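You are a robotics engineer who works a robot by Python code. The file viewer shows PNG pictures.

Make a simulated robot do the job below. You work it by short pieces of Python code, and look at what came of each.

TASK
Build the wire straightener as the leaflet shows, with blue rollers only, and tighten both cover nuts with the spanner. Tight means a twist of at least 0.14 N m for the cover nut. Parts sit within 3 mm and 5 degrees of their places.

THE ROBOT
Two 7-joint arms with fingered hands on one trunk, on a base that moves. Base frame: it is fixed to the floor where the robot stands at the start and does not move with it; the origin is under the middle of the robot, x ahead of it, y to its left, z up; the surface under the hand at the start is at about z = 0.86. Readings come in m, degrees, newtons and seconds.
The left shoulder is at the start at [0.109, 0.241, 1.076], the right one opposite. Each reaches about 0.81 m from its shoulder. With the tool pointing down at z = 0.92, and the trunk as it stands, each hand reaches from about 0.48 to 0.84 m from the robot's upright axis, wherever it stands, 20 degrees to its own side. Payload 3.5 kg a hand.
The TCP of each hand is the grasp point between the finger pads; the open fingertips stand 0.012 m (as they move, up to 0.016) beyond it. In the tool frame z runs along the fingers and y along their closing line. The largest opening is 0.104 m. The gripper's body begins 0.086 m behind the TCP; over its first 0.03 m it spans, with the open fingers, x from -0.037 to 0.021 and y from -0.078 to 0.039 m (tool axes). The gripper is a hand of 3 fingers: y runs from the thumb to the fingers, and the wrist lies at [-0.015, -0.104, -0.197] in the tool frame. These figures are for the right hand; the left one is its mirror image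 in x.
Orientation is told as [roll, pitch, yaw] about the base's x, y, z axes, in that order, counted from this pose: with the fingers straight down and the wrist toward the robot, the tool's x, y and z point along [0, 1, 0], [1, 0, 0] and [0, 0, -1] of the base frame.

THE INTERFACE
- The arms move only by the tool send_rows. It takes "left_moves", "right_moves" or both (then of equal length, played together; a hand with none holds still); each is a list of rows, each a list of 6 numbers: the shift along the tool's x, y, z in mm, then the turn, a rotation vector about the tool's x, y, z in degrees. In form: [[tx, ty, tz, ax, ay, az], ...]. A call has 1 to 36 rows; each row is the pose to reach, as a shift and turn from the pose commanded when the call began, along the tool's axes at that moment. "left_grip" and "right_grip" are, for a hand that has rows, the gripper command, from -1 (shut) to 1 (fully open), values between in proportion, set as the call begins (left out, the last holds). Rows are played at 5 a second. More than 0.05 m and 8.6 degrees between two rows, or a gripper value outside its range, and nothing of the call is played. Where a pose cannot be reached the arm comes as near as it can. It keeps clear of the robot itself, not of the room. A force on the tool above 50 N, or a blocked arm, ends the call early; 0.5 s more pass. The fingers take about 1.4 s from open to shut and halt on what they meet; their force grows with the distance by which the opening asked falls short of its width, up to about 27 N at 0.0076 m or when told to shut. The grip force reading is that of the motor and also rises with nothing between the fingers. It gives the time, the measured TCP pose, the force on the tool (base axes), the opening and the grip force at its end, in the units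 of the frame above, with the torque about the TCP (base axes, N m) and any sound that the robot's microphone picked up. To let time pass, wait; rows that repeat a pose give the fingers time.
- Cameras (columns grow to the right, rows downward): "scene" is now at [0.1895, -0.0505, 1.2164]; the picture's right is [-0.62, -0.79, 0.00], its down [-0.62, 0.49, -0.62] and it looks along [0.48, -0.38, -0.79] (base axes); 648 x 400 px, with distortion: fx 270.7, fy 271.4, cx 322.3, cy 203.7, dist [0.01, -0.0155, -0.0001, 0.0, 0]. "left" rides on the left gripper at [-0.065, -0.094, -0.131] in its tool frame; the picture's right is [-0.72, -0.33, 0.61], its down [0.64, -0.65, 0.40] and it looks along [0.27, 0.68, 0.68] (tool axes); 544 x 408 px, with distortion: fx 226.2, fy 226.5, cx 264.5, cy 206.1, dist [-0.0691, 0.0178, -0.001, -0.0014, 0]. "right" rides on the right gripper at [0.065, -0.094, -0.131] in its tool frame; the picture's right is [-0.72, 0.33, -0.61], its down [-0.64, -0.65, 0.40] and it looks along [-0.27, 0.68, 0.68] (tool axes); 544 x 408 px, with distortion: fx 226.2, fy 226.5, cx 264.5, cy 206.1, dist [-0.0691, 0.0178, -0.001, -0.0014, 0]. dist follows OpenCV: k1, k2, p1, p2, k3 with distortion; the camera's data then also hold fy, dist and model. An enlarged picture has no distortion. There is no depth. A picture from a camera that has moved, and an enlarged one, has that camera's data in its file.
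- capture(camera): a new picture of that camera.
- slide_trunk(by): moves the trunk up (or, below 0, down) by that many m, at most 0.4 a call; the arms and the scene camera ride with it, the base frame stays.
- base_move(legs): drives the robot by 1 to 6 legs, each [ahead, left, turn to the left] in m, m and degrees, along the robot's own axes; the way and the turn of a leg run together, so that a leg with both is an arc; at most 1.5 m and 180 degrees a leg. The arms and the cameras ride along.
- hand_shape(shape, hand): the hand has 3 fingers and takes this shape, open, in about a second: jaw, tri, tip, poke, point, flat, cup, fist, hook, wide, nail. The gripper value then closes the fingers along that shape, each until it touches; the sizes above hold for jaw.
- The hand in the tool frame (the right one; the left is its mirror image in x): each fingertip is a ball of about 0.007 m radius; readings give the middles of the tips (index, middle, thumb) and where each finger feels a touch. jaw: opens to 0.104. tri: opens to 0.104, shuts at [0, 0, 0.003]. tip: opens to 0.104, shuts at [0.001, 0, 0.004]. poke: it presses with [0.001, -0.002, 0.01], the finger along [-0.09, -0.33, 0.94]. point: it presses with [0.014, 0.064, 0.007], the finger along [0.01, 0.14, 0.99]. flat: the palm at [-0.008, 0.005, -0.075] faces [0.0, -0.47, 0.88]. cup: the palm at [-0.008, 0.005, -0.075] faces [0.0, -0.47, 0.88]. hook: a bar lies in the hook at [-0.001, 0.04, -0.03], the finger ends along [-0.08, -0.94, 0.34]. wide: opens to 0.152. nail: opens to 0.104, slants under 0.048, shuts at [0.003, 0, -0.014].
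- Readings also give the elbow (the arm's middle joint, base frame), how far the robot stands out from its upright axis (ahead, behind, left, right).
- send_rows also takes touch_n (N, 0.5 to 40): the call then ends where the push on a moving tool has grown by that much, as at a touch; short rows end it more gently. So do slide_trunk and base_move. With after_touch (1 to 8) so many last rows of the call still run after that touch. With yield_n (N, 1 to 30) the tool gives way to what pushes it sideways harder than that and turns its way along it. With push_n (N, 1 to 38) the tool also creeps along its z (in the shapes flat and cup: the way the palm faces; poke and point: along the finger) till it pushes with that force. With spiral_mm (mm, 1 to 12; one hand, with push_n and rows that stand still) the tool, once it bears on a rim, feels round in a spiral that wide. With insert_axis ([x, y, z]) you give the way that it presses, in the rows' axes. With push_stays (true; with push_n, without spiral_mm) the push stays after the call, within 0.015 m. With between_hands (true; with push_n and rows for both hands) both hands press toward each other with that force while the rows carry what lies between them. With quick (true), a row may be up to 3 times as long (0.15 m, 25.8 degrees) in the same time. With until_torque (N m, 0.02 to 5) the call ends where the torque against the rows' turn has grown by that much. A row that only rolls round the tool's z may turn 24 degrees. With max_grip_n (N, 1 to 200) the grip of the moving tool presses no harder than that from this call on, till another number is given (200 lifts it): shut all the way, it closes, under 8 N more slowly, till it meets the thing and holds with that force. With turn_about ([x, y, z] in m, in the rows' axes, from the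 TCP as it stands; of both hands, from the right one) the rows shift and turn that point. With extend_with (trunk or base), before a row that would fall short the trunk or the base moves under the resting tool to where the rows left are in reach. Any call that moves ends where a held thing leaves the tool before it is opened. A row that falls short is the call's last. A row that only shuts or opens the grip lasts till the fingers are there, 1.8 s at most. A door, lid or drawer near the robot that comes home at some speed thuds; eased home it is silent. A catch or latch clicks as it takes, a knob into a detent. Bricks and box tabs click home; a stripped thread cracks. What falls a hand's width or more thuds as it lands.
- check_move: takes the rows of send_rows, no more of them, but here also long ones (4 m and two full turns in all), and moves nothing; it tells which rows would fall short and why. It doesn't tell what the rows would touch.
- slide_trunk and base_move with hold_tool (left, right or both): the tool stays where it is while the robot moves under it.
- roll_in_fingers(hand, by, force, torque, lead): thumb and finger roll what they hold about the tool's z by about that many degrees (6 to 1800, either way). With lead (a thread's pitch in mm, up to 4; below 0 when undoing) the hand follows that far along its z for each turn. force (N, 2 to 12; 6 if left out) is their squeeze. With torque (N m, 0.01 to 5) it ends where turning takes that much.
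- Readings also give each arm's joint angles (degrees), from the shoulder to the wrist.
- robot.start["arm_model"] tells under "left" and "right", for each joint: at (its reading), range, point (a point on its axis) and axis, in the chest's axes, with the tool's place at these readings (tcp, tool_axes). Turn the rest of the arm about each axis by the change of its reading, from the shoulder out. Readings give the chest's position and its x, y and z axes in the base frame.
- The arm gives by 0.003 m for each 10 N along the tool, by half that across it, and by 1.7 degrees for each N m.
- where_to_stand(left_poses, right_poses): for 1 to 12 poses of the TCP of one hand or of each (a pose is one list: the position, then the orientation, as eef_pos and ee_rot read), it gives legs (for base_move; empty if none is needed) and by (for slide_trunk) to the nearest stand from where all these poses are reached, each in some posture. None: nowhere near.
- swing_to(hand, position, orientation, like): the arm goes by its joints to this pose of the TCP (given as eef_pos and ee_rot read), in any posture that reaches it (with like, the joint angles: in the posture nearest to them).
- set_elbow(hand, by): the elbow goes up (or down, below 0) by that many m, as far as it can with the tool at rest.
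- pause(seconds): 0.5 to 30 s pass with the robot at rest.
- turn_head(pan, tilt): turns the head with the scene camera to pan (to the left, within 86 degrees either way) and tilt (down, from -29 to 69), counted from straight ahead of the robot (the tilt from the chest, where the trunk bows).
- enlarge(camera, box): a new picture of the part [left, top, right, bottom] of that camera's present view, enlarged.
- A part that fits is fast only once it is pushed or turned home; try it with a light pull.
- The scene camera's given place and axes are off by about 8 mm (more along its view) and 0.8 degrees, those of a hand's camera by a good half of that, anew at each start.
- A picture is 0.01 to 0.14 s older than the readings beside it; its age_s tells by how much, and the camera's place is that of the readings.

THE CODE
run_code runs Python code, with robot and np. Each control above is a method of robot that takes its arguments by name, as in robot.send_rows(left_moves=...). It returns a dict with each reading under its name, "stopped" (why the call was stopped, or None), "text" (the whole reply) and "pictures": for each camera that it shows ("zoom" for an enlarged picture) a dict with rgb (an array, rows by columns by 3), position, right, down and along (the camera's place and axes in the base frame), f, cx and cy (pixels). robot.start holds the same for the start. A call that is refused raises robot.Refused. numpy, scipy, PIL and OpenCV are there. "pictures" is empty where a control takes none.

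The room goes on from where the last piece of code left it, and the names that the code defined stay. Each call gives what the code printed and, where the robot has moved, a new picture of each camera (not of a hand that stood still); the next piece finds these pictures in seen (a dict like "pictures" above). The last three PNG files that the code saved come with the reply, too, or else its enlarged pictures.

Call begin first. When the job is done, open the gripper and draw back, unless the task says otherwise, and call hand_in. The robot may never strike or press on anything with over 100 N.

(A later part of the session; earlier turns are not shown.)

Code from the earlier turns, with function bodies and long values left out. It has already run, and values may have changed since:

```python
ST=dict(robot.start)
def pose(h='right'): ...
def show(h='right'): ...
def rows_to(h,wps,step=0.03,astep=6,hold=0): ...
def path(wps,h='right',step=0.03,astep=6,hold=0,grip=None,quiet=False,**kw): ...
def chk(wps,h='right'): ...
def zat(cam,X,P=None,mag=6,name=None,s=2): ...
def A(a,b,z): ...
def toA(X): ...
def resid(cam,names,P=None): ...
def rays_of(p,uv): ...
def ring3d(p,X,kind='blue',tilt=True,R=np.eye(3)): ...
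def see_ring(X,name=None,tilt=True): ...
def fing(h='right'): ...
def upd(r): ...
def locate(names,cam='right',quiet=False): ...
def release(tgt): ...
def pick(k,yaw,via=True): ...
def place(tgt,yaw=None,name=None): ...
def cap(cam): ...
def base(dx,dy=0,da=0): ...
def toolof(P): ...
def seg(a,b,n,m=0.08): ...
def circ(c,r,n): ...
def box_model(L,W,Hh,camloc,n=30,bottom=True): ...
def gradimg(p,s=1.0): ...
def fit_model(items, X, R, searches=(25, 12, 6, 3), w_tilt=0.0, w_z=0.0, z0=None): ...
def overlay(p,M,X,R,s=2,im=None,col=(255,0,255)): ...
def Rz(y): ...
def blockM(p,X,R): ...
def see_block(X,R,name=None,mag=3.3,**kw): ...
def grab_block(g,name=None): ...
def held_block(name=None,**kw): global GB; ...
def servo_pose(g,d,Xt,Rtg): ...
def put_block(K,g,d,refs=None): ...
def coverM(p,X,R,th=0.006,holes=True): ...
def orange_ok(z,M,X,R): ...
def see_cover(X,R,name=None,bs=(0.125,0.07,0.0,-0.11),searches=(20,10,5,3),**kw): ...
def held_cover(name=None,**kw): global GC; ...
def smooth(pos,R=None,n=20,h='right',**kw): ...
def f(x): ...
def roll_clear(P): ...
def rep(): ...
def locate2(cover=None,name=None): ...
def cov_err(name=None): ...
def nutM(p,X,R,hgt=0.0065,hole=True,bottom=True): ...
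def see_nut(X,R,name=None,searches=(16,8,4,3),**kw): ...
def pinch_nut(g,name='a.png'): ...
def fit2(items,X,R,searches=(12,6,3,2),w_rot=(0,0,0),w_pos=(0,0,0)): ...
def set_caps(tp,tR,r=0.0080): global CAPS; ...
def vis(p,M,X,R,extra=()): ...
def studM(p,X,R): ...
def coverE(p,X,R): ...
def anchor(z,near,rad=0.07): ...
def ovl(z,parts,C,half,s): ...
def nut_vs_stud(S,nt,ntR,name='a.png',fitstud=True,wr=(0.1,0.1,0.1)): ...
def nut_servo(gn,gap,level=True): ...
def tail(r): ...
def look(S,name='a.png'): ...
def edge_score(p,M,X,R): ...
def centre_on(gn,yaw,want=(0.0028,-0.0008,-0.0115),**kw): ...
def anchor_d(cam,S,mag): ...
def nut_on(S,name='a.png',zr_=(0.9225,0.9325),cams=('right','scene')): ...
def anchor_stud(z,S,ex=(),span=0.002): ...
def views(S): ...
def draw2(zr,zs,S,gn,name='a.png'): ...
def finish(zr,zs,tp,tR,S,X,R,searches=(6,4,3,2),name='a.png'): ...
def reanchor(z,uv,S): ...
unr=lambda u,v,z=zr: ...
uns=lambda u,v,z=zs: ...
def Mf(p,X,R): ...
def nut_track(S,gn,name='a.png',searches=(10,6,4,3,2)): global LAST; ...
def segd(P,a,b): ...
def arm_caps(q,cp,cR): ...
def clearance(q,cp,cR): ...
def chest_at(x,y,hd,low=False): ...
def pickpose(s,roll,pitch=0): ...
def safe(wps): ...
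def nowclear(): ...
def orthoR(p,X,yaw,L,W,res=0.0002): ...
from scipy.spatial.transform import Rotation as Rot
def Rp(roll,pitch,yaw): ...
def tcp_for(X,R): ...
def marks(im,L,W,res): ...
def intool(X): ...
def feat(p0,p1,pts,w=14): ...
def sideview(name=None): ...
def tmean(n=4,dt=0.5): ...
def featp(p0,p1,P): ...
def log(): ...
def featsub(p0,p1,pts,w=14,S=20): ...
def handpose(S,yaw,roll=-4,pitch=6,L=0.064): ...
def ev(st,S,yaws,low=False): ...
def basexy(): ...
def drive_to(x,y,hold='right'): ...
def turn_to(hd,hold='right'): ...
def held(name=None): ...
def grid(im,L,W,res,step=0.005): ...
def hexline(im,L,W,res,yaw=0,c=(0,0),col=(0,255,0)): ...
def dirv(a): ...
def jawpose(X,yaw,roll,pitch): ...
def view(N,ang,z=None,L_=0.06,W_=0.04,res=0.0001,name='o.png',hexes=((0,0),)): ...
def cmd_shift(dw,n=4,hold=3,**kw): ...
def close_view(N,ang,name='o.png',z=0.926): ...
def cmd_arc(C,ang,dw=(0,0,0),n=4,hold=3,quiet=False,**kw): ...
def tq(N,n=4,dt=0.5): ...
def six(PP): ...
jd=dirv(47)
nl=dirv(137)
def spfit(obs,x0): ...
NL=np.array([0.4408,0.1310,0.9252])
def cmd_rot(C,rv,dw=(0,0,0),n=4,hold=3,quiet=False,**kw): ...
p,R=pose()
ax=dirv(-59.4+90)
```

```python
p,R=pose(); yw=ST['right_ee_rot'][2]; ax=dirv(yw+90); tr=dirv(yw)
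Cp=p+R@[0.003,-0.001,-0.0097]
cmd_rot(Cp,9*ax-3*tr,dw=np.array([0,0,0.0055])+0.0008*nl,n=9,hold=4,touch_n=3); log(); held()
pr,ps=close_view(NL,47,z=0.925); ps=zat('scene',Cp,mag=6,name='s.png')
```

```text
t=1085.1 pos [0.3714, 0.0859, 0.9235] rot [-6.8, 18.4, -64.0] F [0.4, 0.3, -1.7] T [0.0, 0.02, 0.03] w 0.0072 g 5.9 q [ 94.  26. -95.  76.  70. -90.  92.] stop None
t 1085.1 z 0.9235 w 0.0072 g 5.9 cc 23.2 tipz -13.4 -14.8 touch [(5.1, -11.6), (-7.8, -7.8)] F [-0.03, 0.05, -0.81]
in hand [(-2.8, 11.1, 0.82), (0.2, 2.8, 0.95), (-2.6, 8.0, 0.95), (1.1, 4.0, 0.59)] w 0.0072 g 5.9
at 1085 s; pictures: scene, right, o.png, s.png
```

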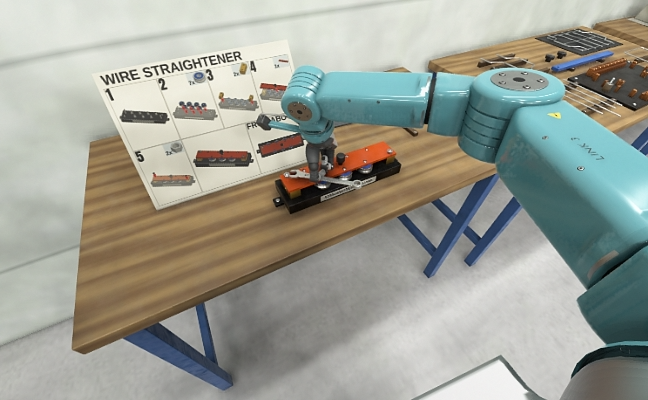

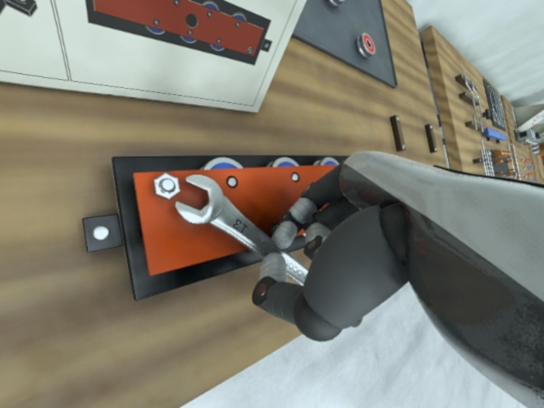

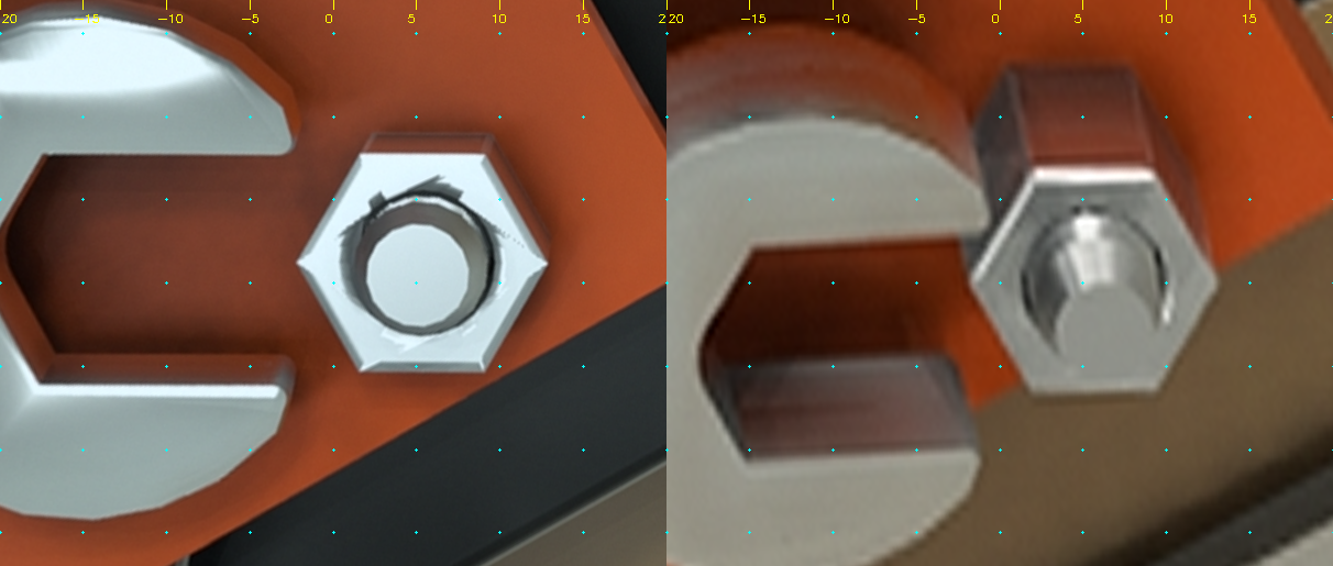

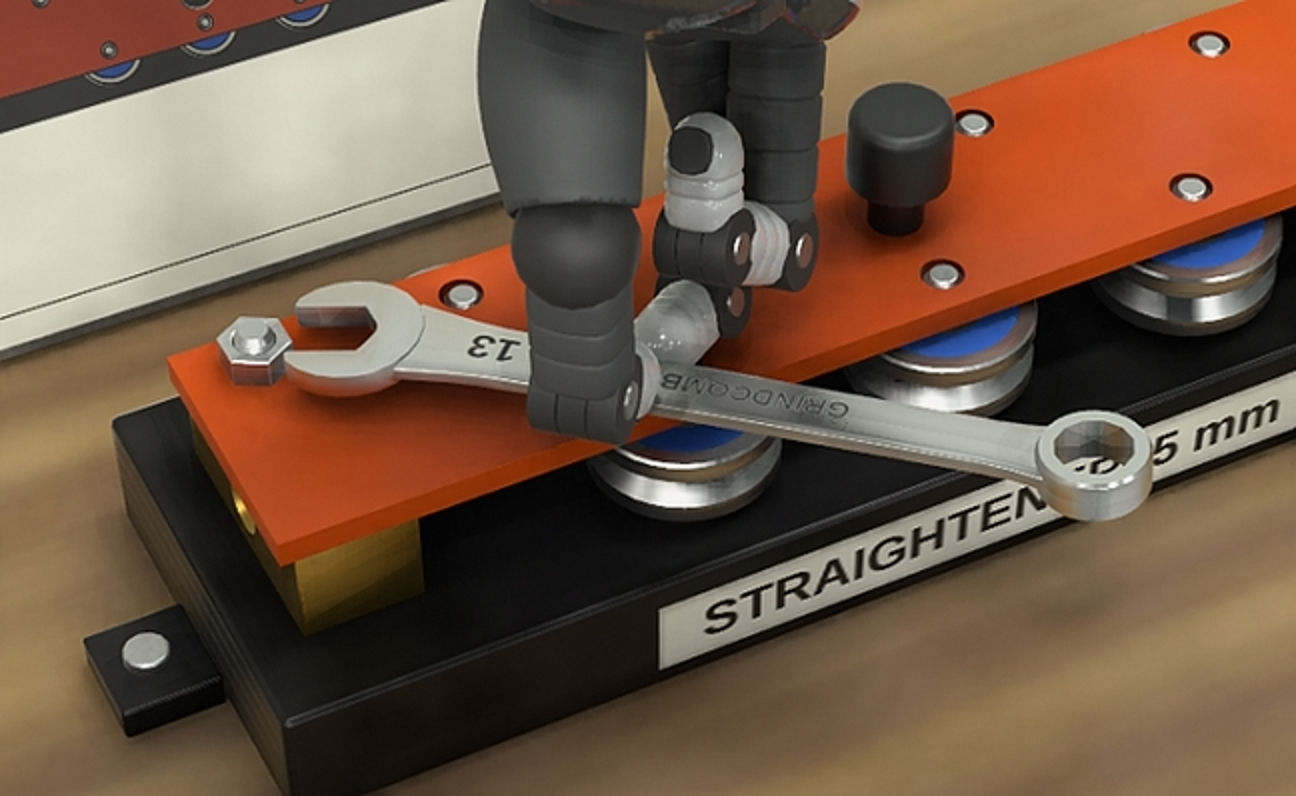

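```python
p,R=pose(); yw=ST['right_ee_rot'][2]; ax=dirv(yw+90); tr=dirv(yw)
Cp=p+R@[0.003,-0.001,-0.0097]
cmd_rot(Cp,-2.6*tr,dw=np.array([0,0,-0.001]),n=5,hold=0,touch_n=3)
cmd_arc(NL-0.008*jd,-3.5,dw=0.001*jd,n=5,hold=4,touch_n=3); log(); held()
pr,ps=close_view(NL,47,z=0.925)
```

```text
t=1086.4 pos [0.3711, 0.0853, 0.9224] rot [-9.1, 18.5, -64.8] F [-0.2, -0.2, -0.5] T [0.03, 0.03, 0.02] w 0.0072 g 5.0 q [ 94.  24. -95.  73.  71. -92.  91.] stop None
t=1088.4 pos [0.3694, 0.0895, 0.9219] rot [-9.1, 18.6, -68.4] F [-0.1, 0.1, -1.5] T [-0.06, 0.0, -0.04] w 0.0071 g 5.6 q [ 94.  24. -95.  73.  71. -93.  95.] stop None
t 1088.4 z 0.9219 w 0.0071 g 5.6 cc 23.2 tipz -12.5 -14.7 touch [(5.4, -10.9), (-8.2, -7.7)] F [0.17, 0.09, -0.79]
in hand [(-4.7, 15.1, 0.87), (-1.3, 7.3, 0.94), (-3.8, 12.1, 0.93), (0.9, 6.4, 0.55)] w 0.0071 g 5.6
at 1088 s; pictures: scene, right, o.png
```

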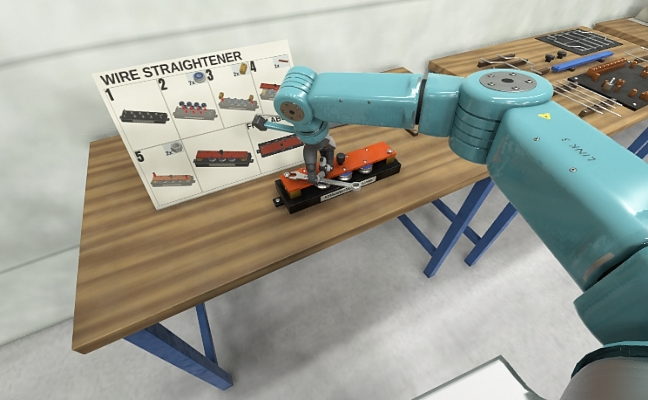

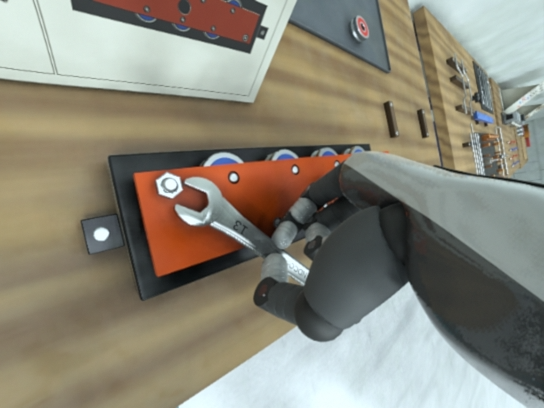

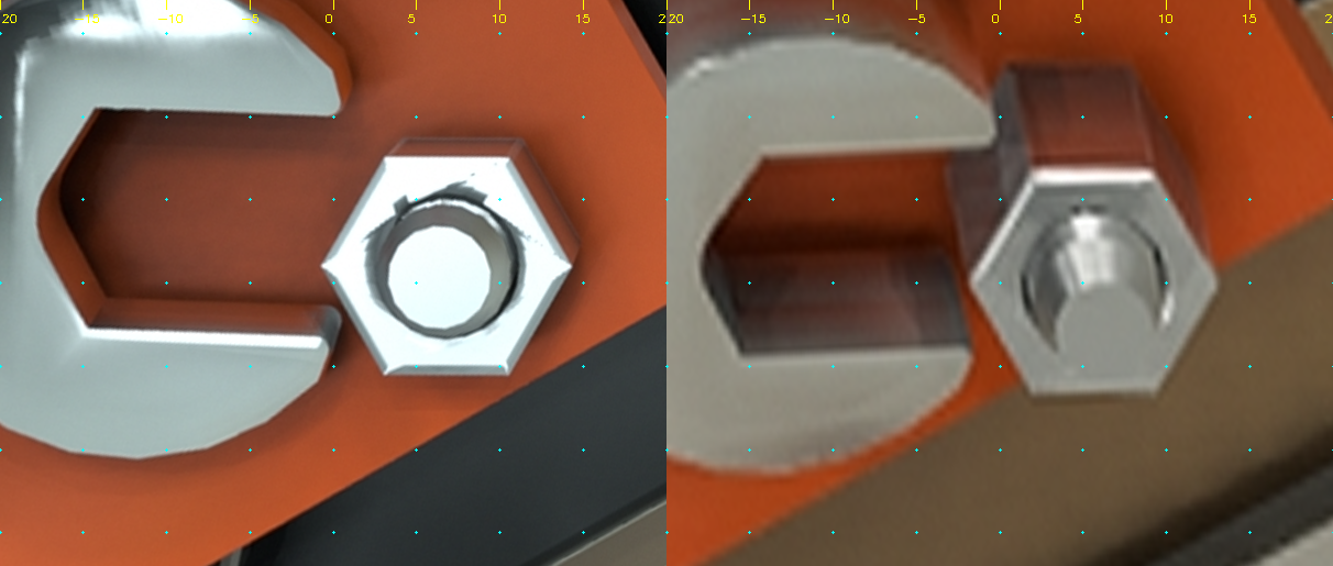

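```python
p,R=pose(); yw=ST['right_ee_rot'][2]; ax=dirv(yw+90); tr=dirv(yw)
Cp=p+R@[0.003,-0.001,-0.0097]
cmd_rot(Cp,-4.5*ax+1.5*tr,dw=np.array([0,0,-0.002])-0.0018*nl,n=6,hold=4,touch_n=3); log(); held()
pr,ps=close_view(NL,47,z=0.925)
```

```text
t=1090.6 pos [0.3709, 0.0883, 0.9202] rot [-7.8, 14.3, -68.0] F [0.1, 0.3, -1.1] T [-0.02, 0.0, -0.01] w 0.0071 g 5.3 q [ 94.  24. -96.  77.  67. -93.  99.] stop None
t 1090.6 z 0.9202 w 0.0071 g 5.3 cc 23.2 tipz -12.5 -14.7 touch [(5.3, -10.2), (-7.9, -7.4)] F [-0.1, -0.08, -0.8]
in hand [(-1.6, 18.7, 0.76), (-0.8, 6.8, 0.95), (-2.9, 12.0, 0.94), (1.3, 6.1, 0.56)] w 0.0071 g 5.3
at 1091 s; pictures: scene, right, o.png
```

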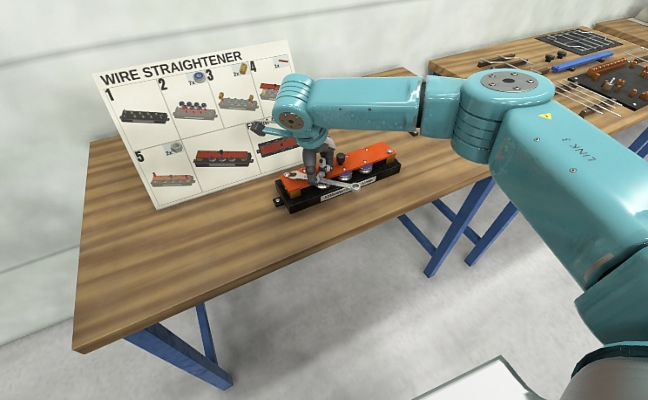

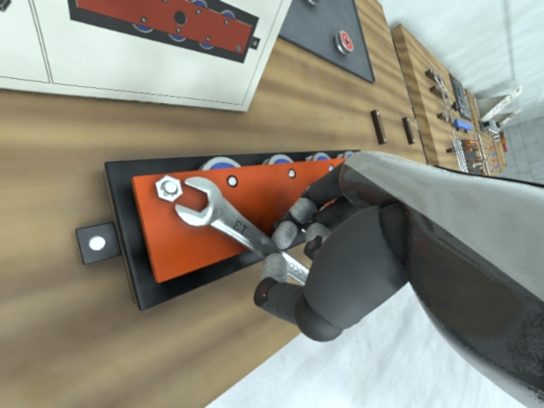

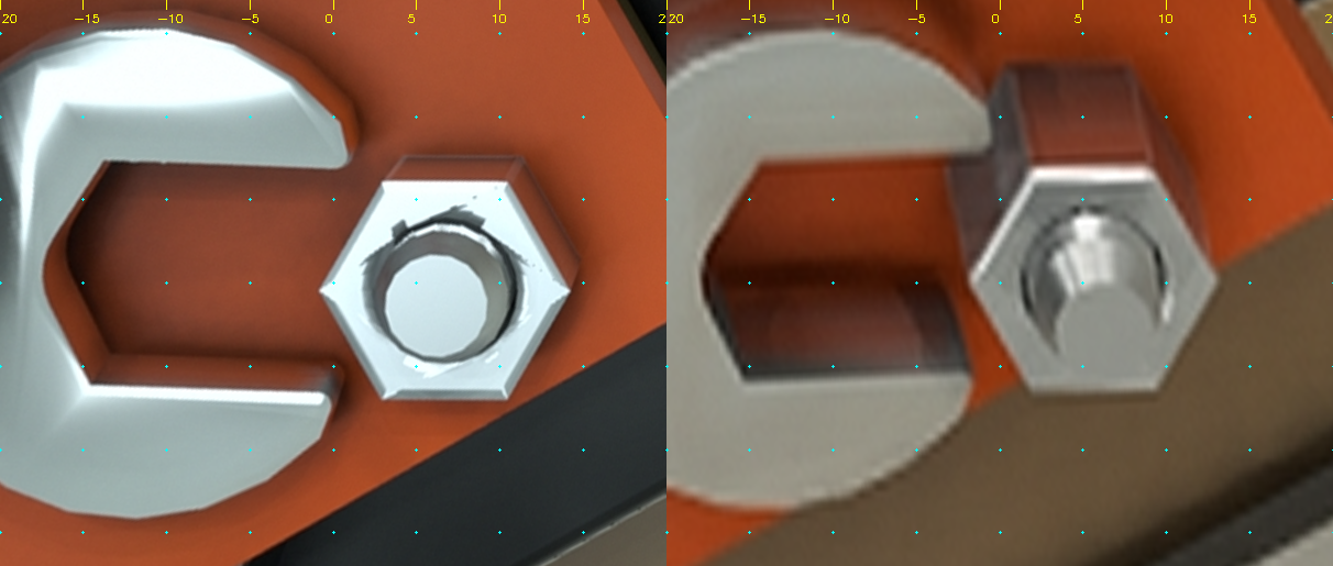

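```python
cmd_shift(0.003*jd,n=5,hold=4,touch_n=2); log(); held()
pr,ps=close_view(NL,47,z=0.925)
```

```text
t=1092.6 pos [0.3725, 0.0886, 0.9198] rot [-7.8, 14.3, -68.0] F [-0.5, -0.5, -0.8] T [0.0, 0.0, -0.01] w 0.0071 g 5.5 q [ 94.  24. -96.  76.  67. -93.  99.] stop None
t 1092.6 z 0.9198 w 0.0071 g 5.5 cc 23.2 tipz -12.5 -14.7 touch [(5.2, -10.8), (-7.6, -8.4)] F [-0.02, 0.16, -0.6]
in hand [(-1.0, 20.0, 0.66), (-0.9, 6.9, 0.95), (-3.0, 12.1, 0.94), (1.2, 6.1, 0.57)] w 0.0071 g 5.5
at 1093 s; pictures: scene, o.png
```

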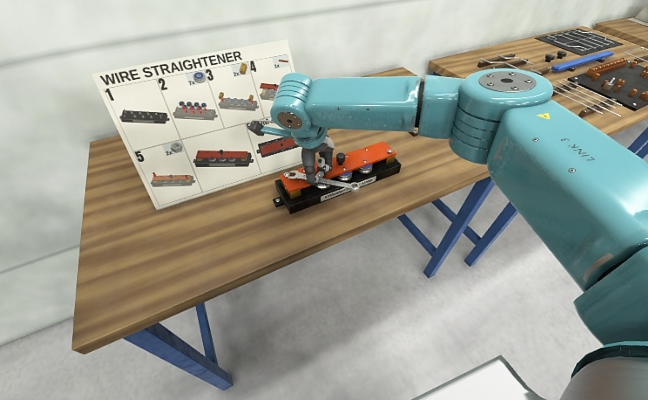

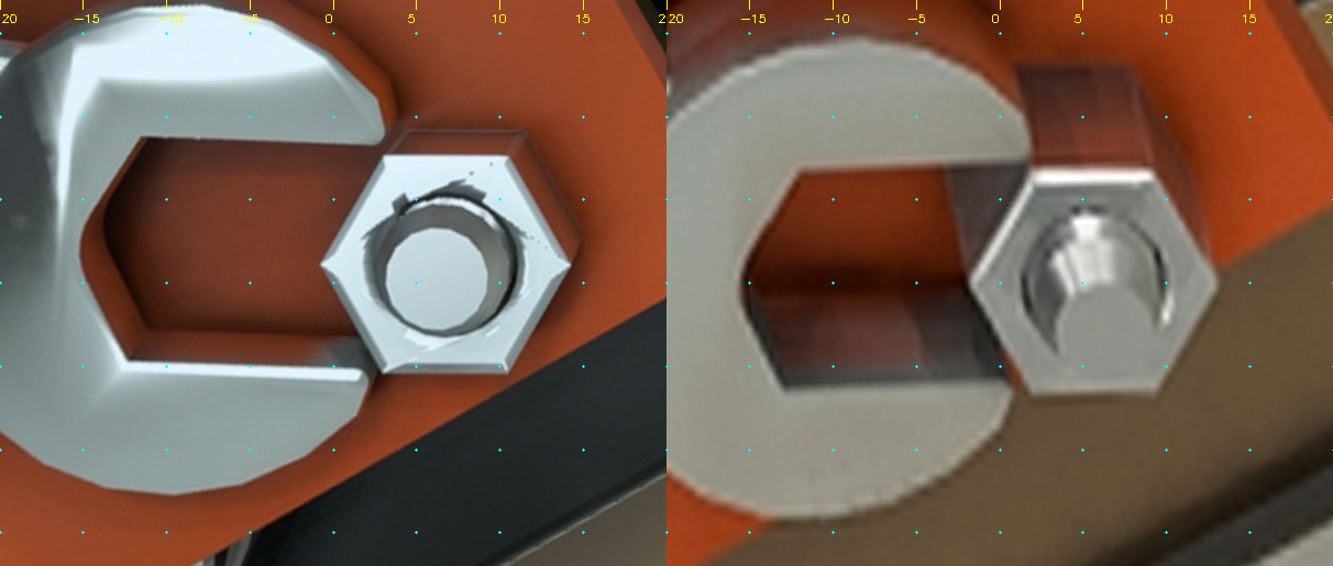

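```python
cmd_shift(0.001*jd-0.0002*nl,n=2,hold=1,touch_n=2)
cmd_shift(0.0008*jd-0.0009*nl,n=3,hold=4,touch_n=2); log(); held()
pr,ps=close_view(NL,47,z=0.925)
```

```text
t=1093.4 pos [0.373, 0.0911, 0.9199] rot [-7.8, 14.3, -68.0] F [0.3, -0.5, 0.0] T [0.01, -0.02, -0.01] w 0.0071 g 5.7 q [ 94.  23. -96.  76.  67. -93.  99.] stop None
t=1095.0 pos [0.3734, 0.0906, 0.9208] rot [-7.9, 14.3, -68.0] F [-1.0, -0.4, -0.9] T [0.0, 0.03, 0.03] w 0.0061 g 5.8 q [ 94.  23. -96.  76.  67. -93.  98.] stop None
t 1095.0 z 0.9208 w 0.0061 g 5.8 cc 23.5 tipz -12.3 -14.7 touch [(5.1, -11.3), (-9.3, -7.9)] F [-0.68, -0.26, -0.69]
in hand [(-9.0, -20.0, 0.47), (-3.7, 8.0, 0.94), (-5.8, 13.7, 0.94), (-1.0, 7.3, 0.59)] w 0.0061 g 5.8
at 1095 s; pictures: scene, o.png
```

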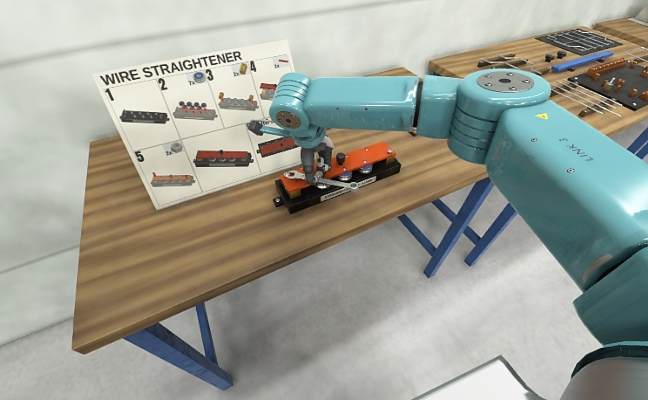

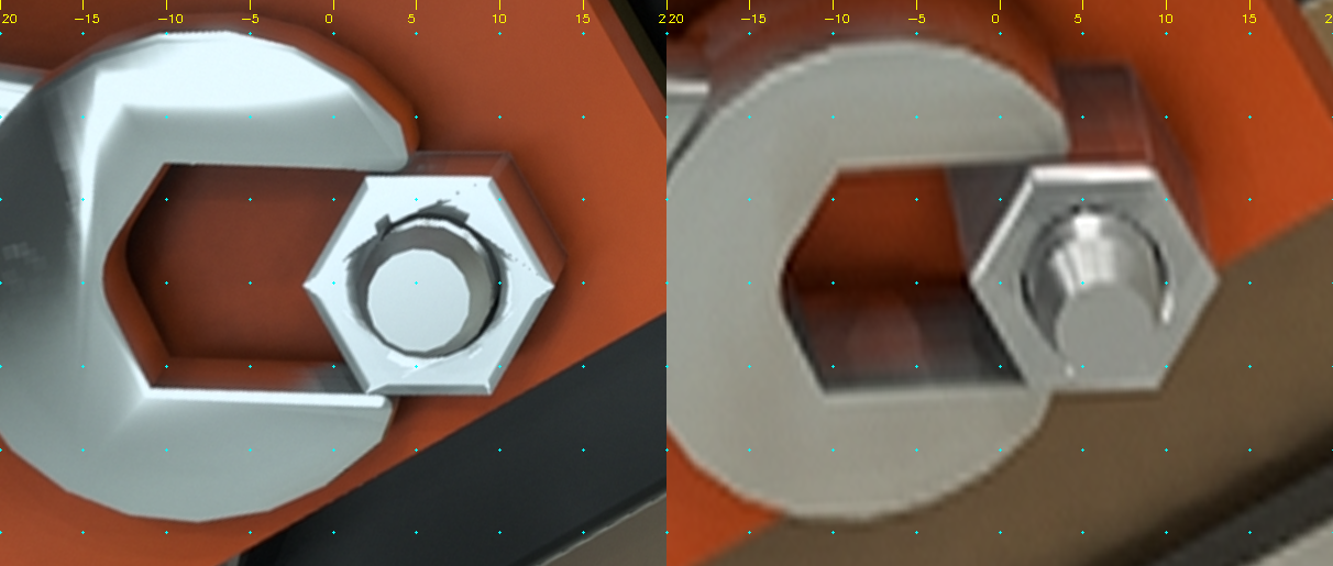

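```python
cmd_arc(NL-0.002*jd,2.3,dw=0.002*jd+0.0005*nl,n=4,hold=0,touch_n=2.2)
cmd_shift(0.0085*jd,n=10,hold=4,touch_n=2.2); log(); held()
pr,ps=close_view(NL+0.004*jd,47,z=0.925)
```

```text
t=1096.1 pos [0.3757, 0.0898, 0.9204] rot [-7.8, 14.2, -66.0] F [0.7, 0.7, -0.6] T [-0.01, -0.03, 0.01] w 0.006 g 6.0 q [ 94.  23. -96.  75.  67. -92.  96.] stop None
t=1099.0 pos [0.3818, 0.0958, 0.9194] rot [-7.8, 14.2, -66.0] F [-1.1, -0.4, -0.4] T [-0.01, -0.03, 0.01] w 0.006 g 5.9 q [ 94.  21. -96.  74.  67. -92.  96.] stop None
t 1099.0 z 0.9194 w 0.006 g 5.9 cc 23.5 tipz -12.3 -14.7 touch [(5.1, -11.3), (-8.1, -8.2)] F [-0.15, -0.52, -0.74]
in hand [(-7.8, 14.7, 0.88), (-1.7, 6.9, 0.48), (-9.0, 20.0, 0.58), (-0.5, 6.9, 0.56)] w 0.006 g 5.9
at 1099 s; pictures: scene, right, o.png
```

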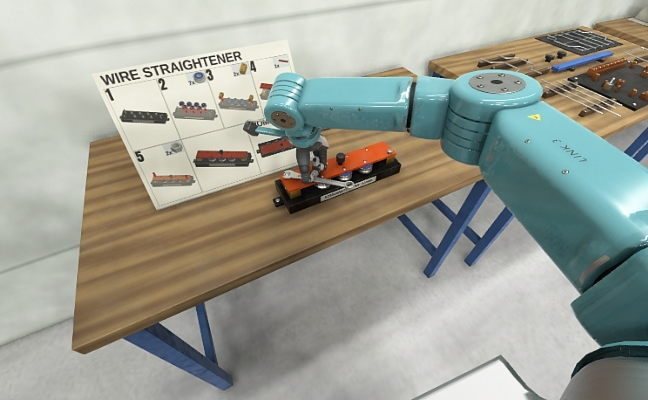

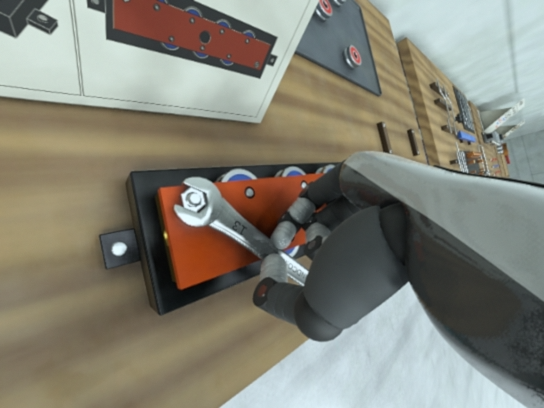

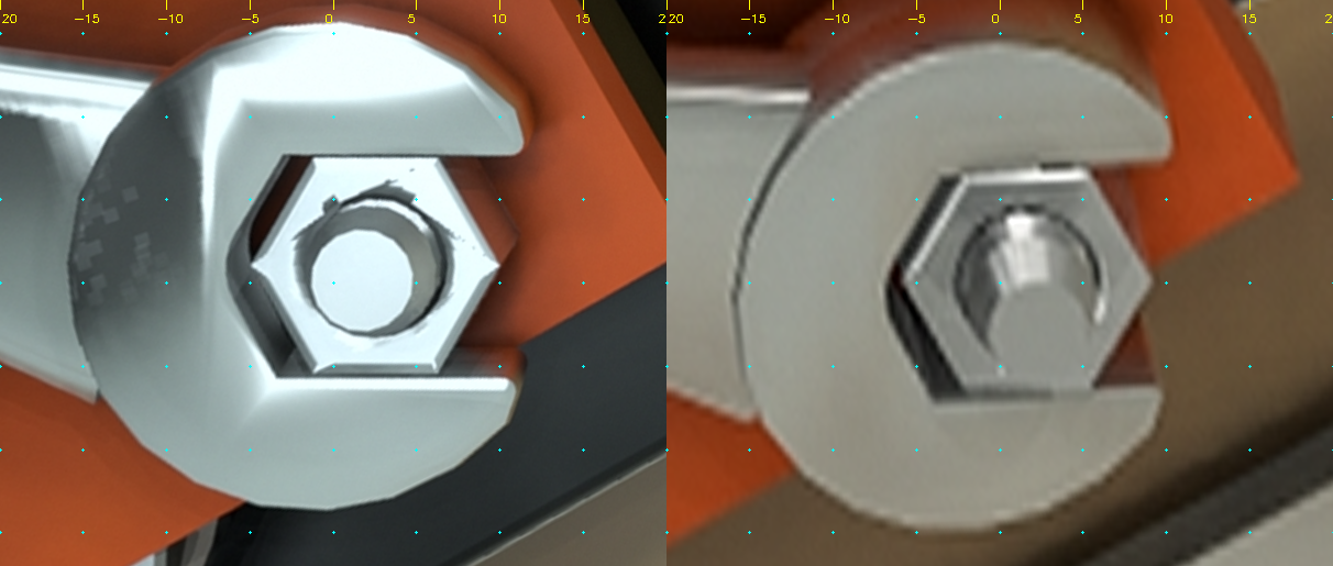

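```python
p,R=pose(); Wt=[(NL+Rz(-a)@(p-NL),Rz(-a)@R) for a in (10,20,30,40,46)]
r=robot.check_move(right_moves=rows_to(Wt,'right')) if False else chk(Wt)
def okhold():
    t=ST.get('right_touch'); return bool(t) and t[0] is not None and t[2] is not None and t[2][2]<-0.0062 and ST['right_width']>0.005
tq(NL,n=3)
for i in range(5):
    cmd_arc(NL,-4,n=4,hold=0,quiet=True)
    t,ax=tq(NL,n=3)
    if t>0.15 or not okhold(): break
held(); close_view(NL+0.004*jd,47,z=0.925);
```

```text
every row is in reach
right fingertips at the last pose, as now bent (base frame): [[0.376, 0.135, 0.929], [0.37, 0.138, 0.977], [0.382, 0.156, 0.937]]
yaw -66.1  twist 0.030 (force part 0.013, wrist 0.017)  axial 0.7 Fz -0.8  w 0.0060 g 5.4 touch z [-11.3, -8.3]
yaw -69.5  twist 0.106 (force part 0.106, wrist 0.000)  axial 1.7 Fz -0.4  w 0.0059 g 5.3 touch z [-9.6, -6.4]
yaw -73.4  twist 0.136 (force part 0.139, wrist -0.003)  axial 0.6 Fz -0.4  w 0.0066 g 5.4 touch z [-9.8, -6.9]
yaw -77.4  twist 0.135 (force part 0.149, wrist -0.013)  axial 0.4 Fz -0.5  w 0.0067 g 5.2 touch z [-11.2, -7.1]
yaw -81.5  twist 0.130 (force part 0.146, wrist -0.017)  axial 0.5 Fz -0.5  w 0.0065 g 6.2 touch z [-11.3, -7.1]
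yaw -85.7  twist 0.031 (force part 0.067, wrist -0.037)  axial -0.0 Fz -0.6  w 0.0066 g 4.9 touch z [-11.2, -6.6]
in hand [(-7.2, 16.1, 0.89), (6.7, 11.9, 0.57), (-4.0, 20.0, 0.65), (0.7, 5.9, 0.51)] w 0.0066 g 4.9
at 1114 s; pictures: scene, right, o.png
```

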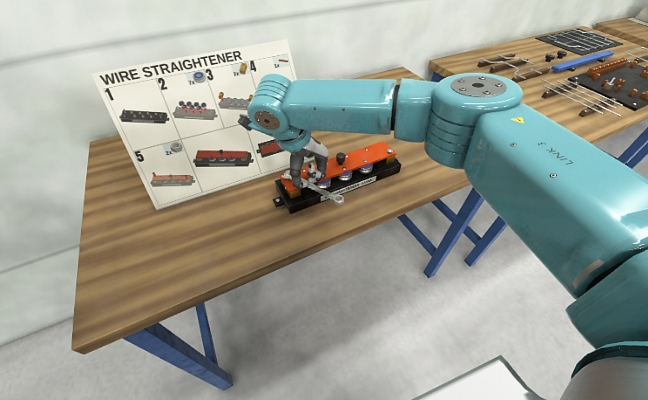

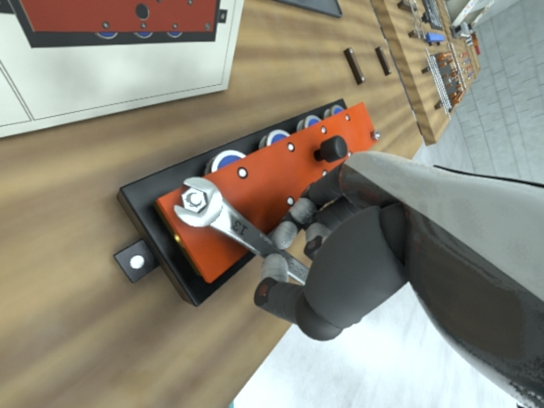

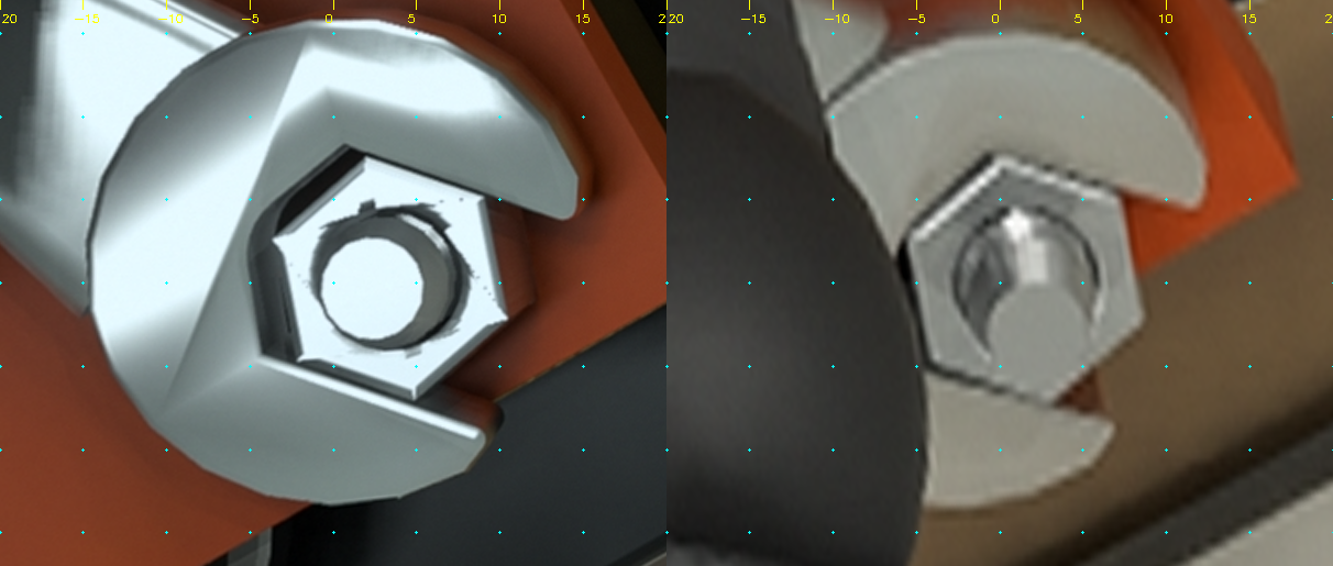

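```python
def okhold():
    t=ST.get('right_touch'); return bool(t) and t[0] is not None and t[2] is not None and t[2][2]<-0.005 and ST['right_width']>0.0045
for i in range(6):
    cmd_arc(NL,-2.5,n=4,hold=0,quiet=True)
    t,ax=tq(NL,n=3)
    if t>0.215 or not okhold(): break
held(); close_view(NL+0.004*jd,47,z=0.925); pr=zat('right',NL+0.5*(pose()[0]-NL),mag=2.4,name='z.png')
```

```text
yaw -87.8  twist 0.187 (force part 0.197, wrist -0.010)  axial 0.4 Fz -0.7  w 0.0064 g 5.8 touch z [-12.0, -7.1]
yaw -90.4  twist 0.207 (force part 0.210, wrist -0.003)  axial 0.1 Fz -0.7  w 0.0063 g 5.2 touch z [-12.0, -7.1]
yaw -92.9  twist 0.176 (force part 0.182, wrist -0.007)  axial 1.3 Fz -0.1  w 0.0060 g 5.5 touch z [-11.4, -8.5]
yaw -95.7  twist 0.189 (force part 0.193, wrist -0.003)  axial -0.0 Fz -0.5  w 0.0060 g 5.4 touch z [-11.3, -7.3]
yaw -97.9  twist 0.201 (force part 0.191, wrist 0.010)  axial 0.2 Fz -0.5  w 0.0066 g 5.3 touch z [-10.4, -6.1]
yaw -100.6  twist 0.226 (force part 0.209, wrist 0.017)  axial -0.4 Fz -0.7  w 0.0070 g 5.5 touch z [-10.9, -8.2]
in hand [(-9.6, 18.7, 0.88), (2.9, 12.2, 0.69), (-6.0, 20.0, 0.57), (20.0, -13.0, 0.52)] w 0.007 g 5.5
at 1129 s; pictures: scene, right, o.png, z.png
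```

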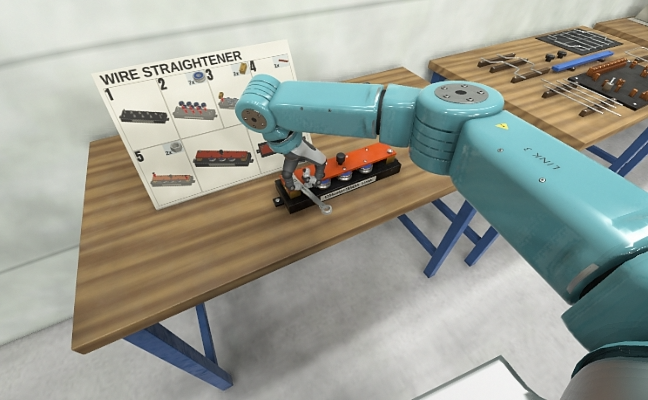

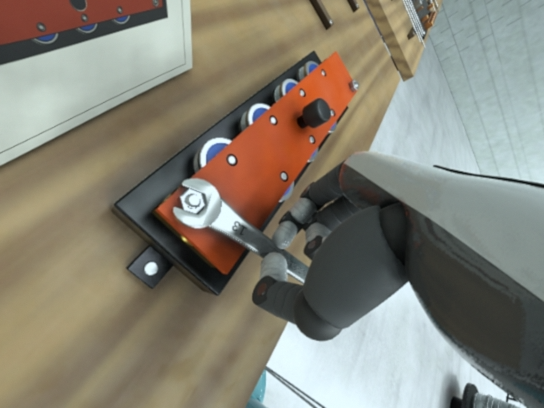

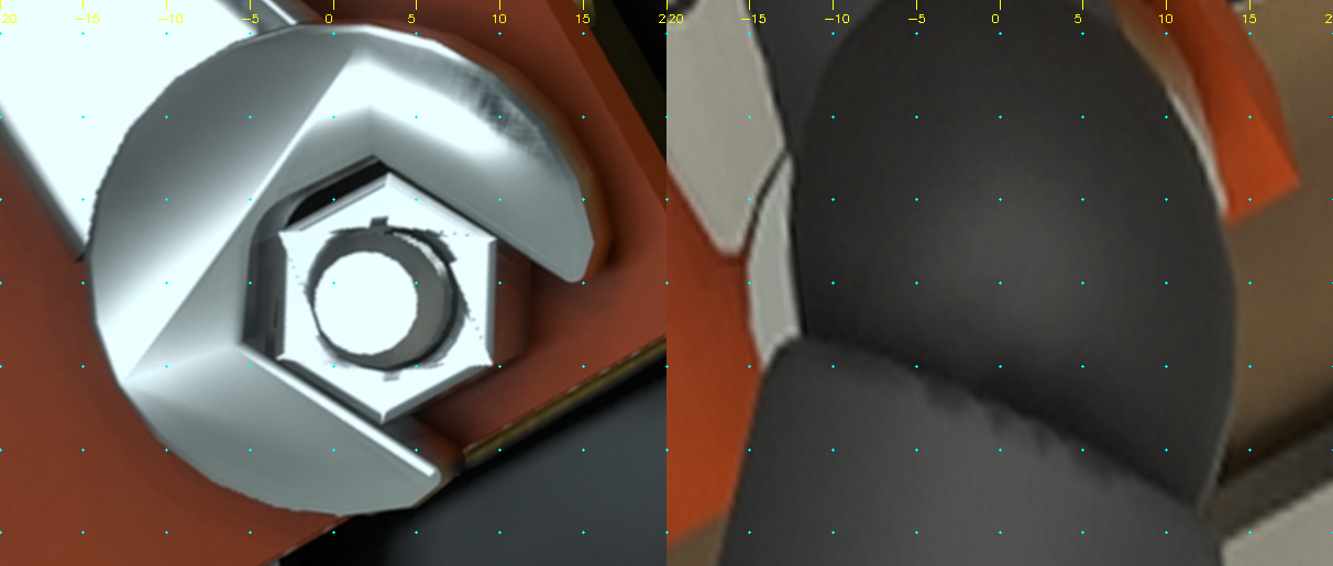

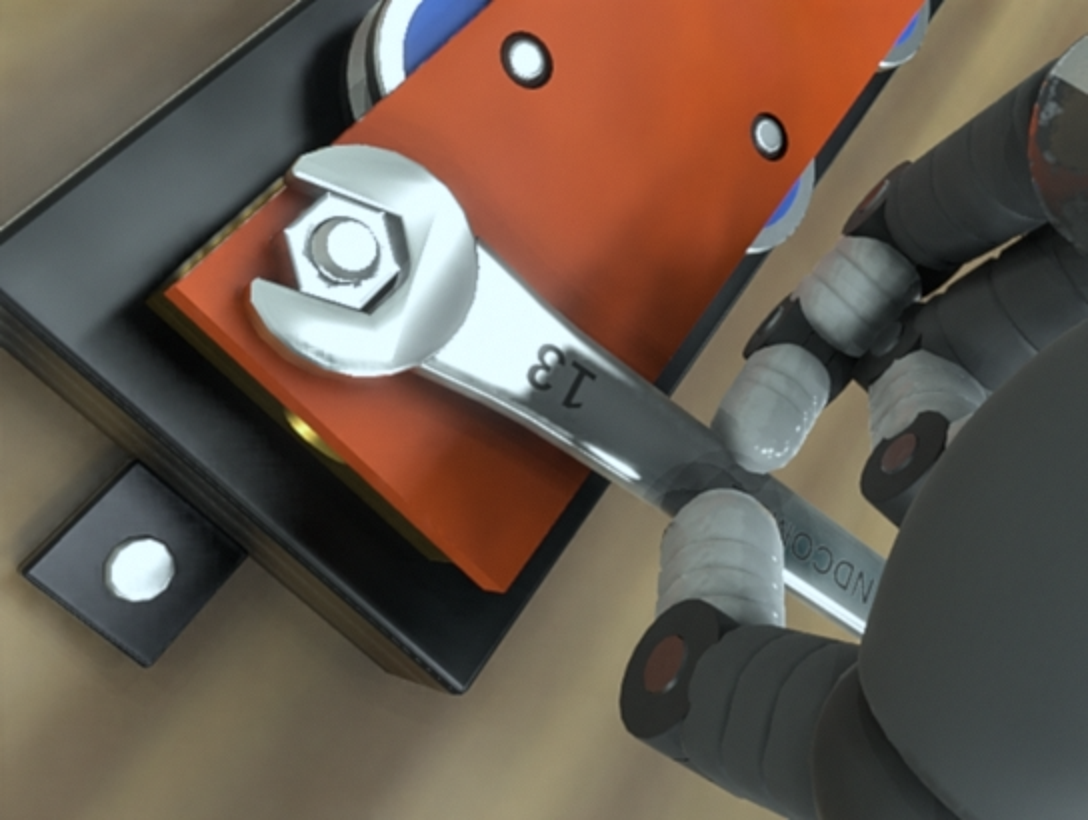

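```python
tq(NL,n=4)
for i in range(4):
    cmd_arc(NL,1.5,n=2,hold=0,quiet=True)
    t,ax=tq(NL,n=2)
    if t<0.04: break
close_view(NL+0.004*jd,47,z=0.925);
```

```text
yaw -100.6  twist 0.228 (force part 0.213, wrist 0.015)  axial -0.5 Fz -0.7  w 0.0070 g 5.5 touch z [-11.4, -8.1]
yaw -99.1  twist 0.156 (force part 0.186, wrist -0.030)  axial -0.2 Fz -0.5  w 0.0066 g 5.9 touch z [-11.1, -6.2]
yaw -97.7  twist 0.051 (force part 0.086, wrist -0.035)  axial 1.1 Fz -0.6  w 0.0067 g 5.2 touch z [-11.1, -5.6]
yaw -96.1  twist 0.011 (force part 0.031, wrist -0.020)  axial 0.1 Fz -1.2  w 0.0067 g 5.5 touch z [-10.5, -6.7]
at 1136 s; pictures: scene, right, o.png
```

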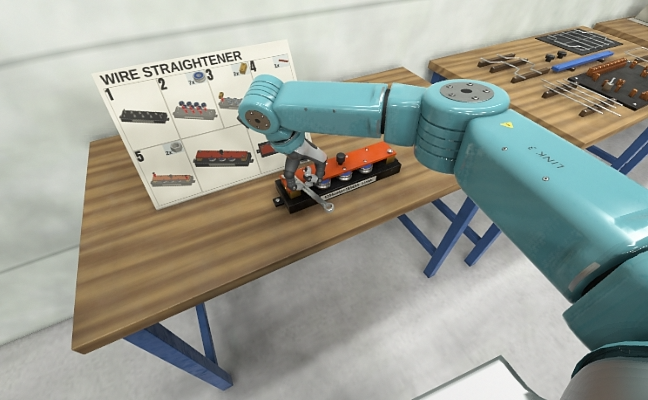

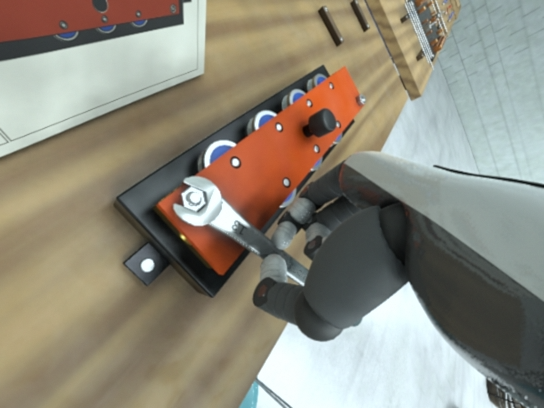

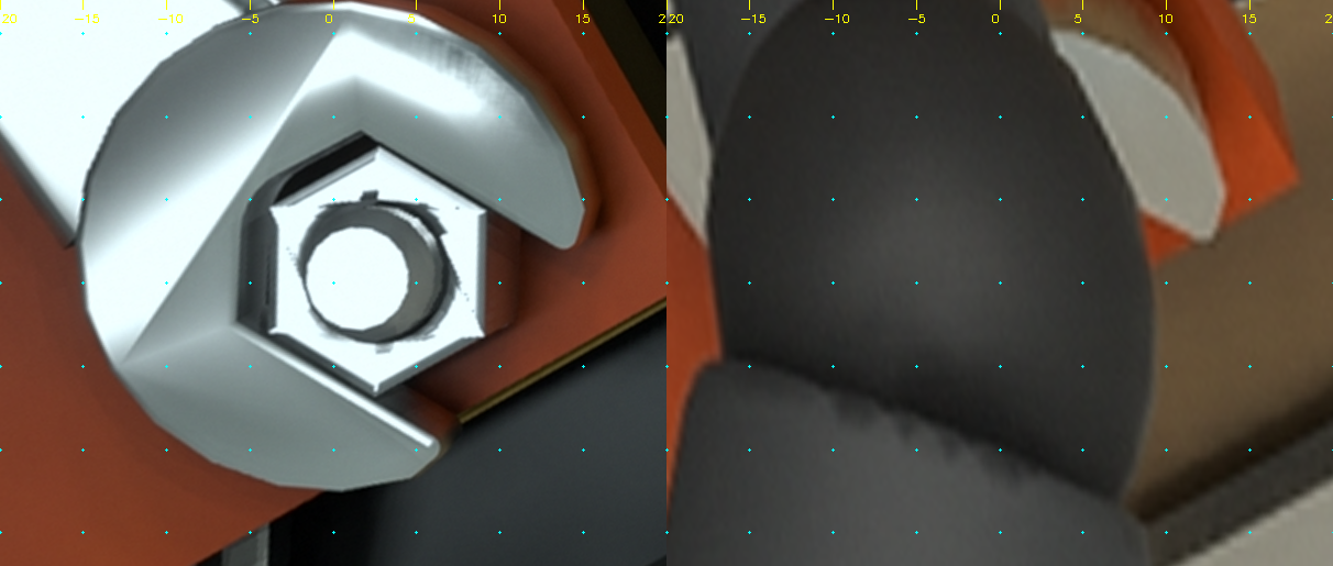

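```python
p,R=pose(); print(np.round(toA(p)[:2]),p)
p1=p-0.018*dirv(16.5)
Wb=[(A(-85,112,0.927),Rp(-6,13,-82)),(A(-102,102,0.925),Rp(-4,11,-55)),(A(-108,92,0.900),Rp(-2,9,-30)),(A(-108,85,0.876),Rp(0,7,-20))]
chk([(p1,R)]+Wb); safe([(p1,R)]+Wb)
cmd_shift(-0.018*dirv(16.5),n=10,hold=0,touch_n=4); log()
if np.linalg.norm(pose()[0]-p1)<0.004:
    path(Wb,step=0.008,astep=3.5); log()
pd=held('z.png')
```

```text
[-46. 118.] [0.3731 0.1302 0.9198]
every row is in reach
right fingertips at the last pose, as now bent (base frame): [[0.317, 0.112, 0.889], [0.307, 0.102, 0.934], [0.296, 0.118, 0.893]]
leaflet clearance 139 fing
t=1138.8 pos [0.3565, 0.1251, 0.9201] rot [-7.6, 14.1, -96.1] F [0.0, -0.8, -1.3] T [0.02, 0.0, -0.04] w 0.0062 g 5.5 q [  92.   18.  -93.   74.   73. -104.  128.] stop None
t 1138.8 z 0.9201 w 0.0062 g 5.5 cc 21.9 tipz -15.0 -15.1 touch [(3.9, -12.4), (-8.1, -7.5)] F [-0.05, -0.44, -1.29]
t=1143.9 pos [0.3045, 0.1119, 0.8767] rot [-0.1, 7.3, -20.2] F [-0.5, 0.2, -0.8] T [0.03, -0.03, 0.0] w 0.0069 g 5.2 q [  90.   45. -103.  112.   48.  -67.   79.] stop None
t 1143.9 z 0.8767 w 0.0069 g 5.2 cc 23.2 tipz -13.6 -15.2 touch [(5.4, -11.4), (-6.9, -8.0)] F [-0.05, -0.44, -1.29]
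in hand [(-6.1, 13.4, 0.95), (-3.0, 5.3, 0.93), (-4.2, 11.1, 0.95), (0.4, 4.8, 0.54)] w 0.0069 g 5.2
at 1144 s; pictures: scene, right, z.png
```

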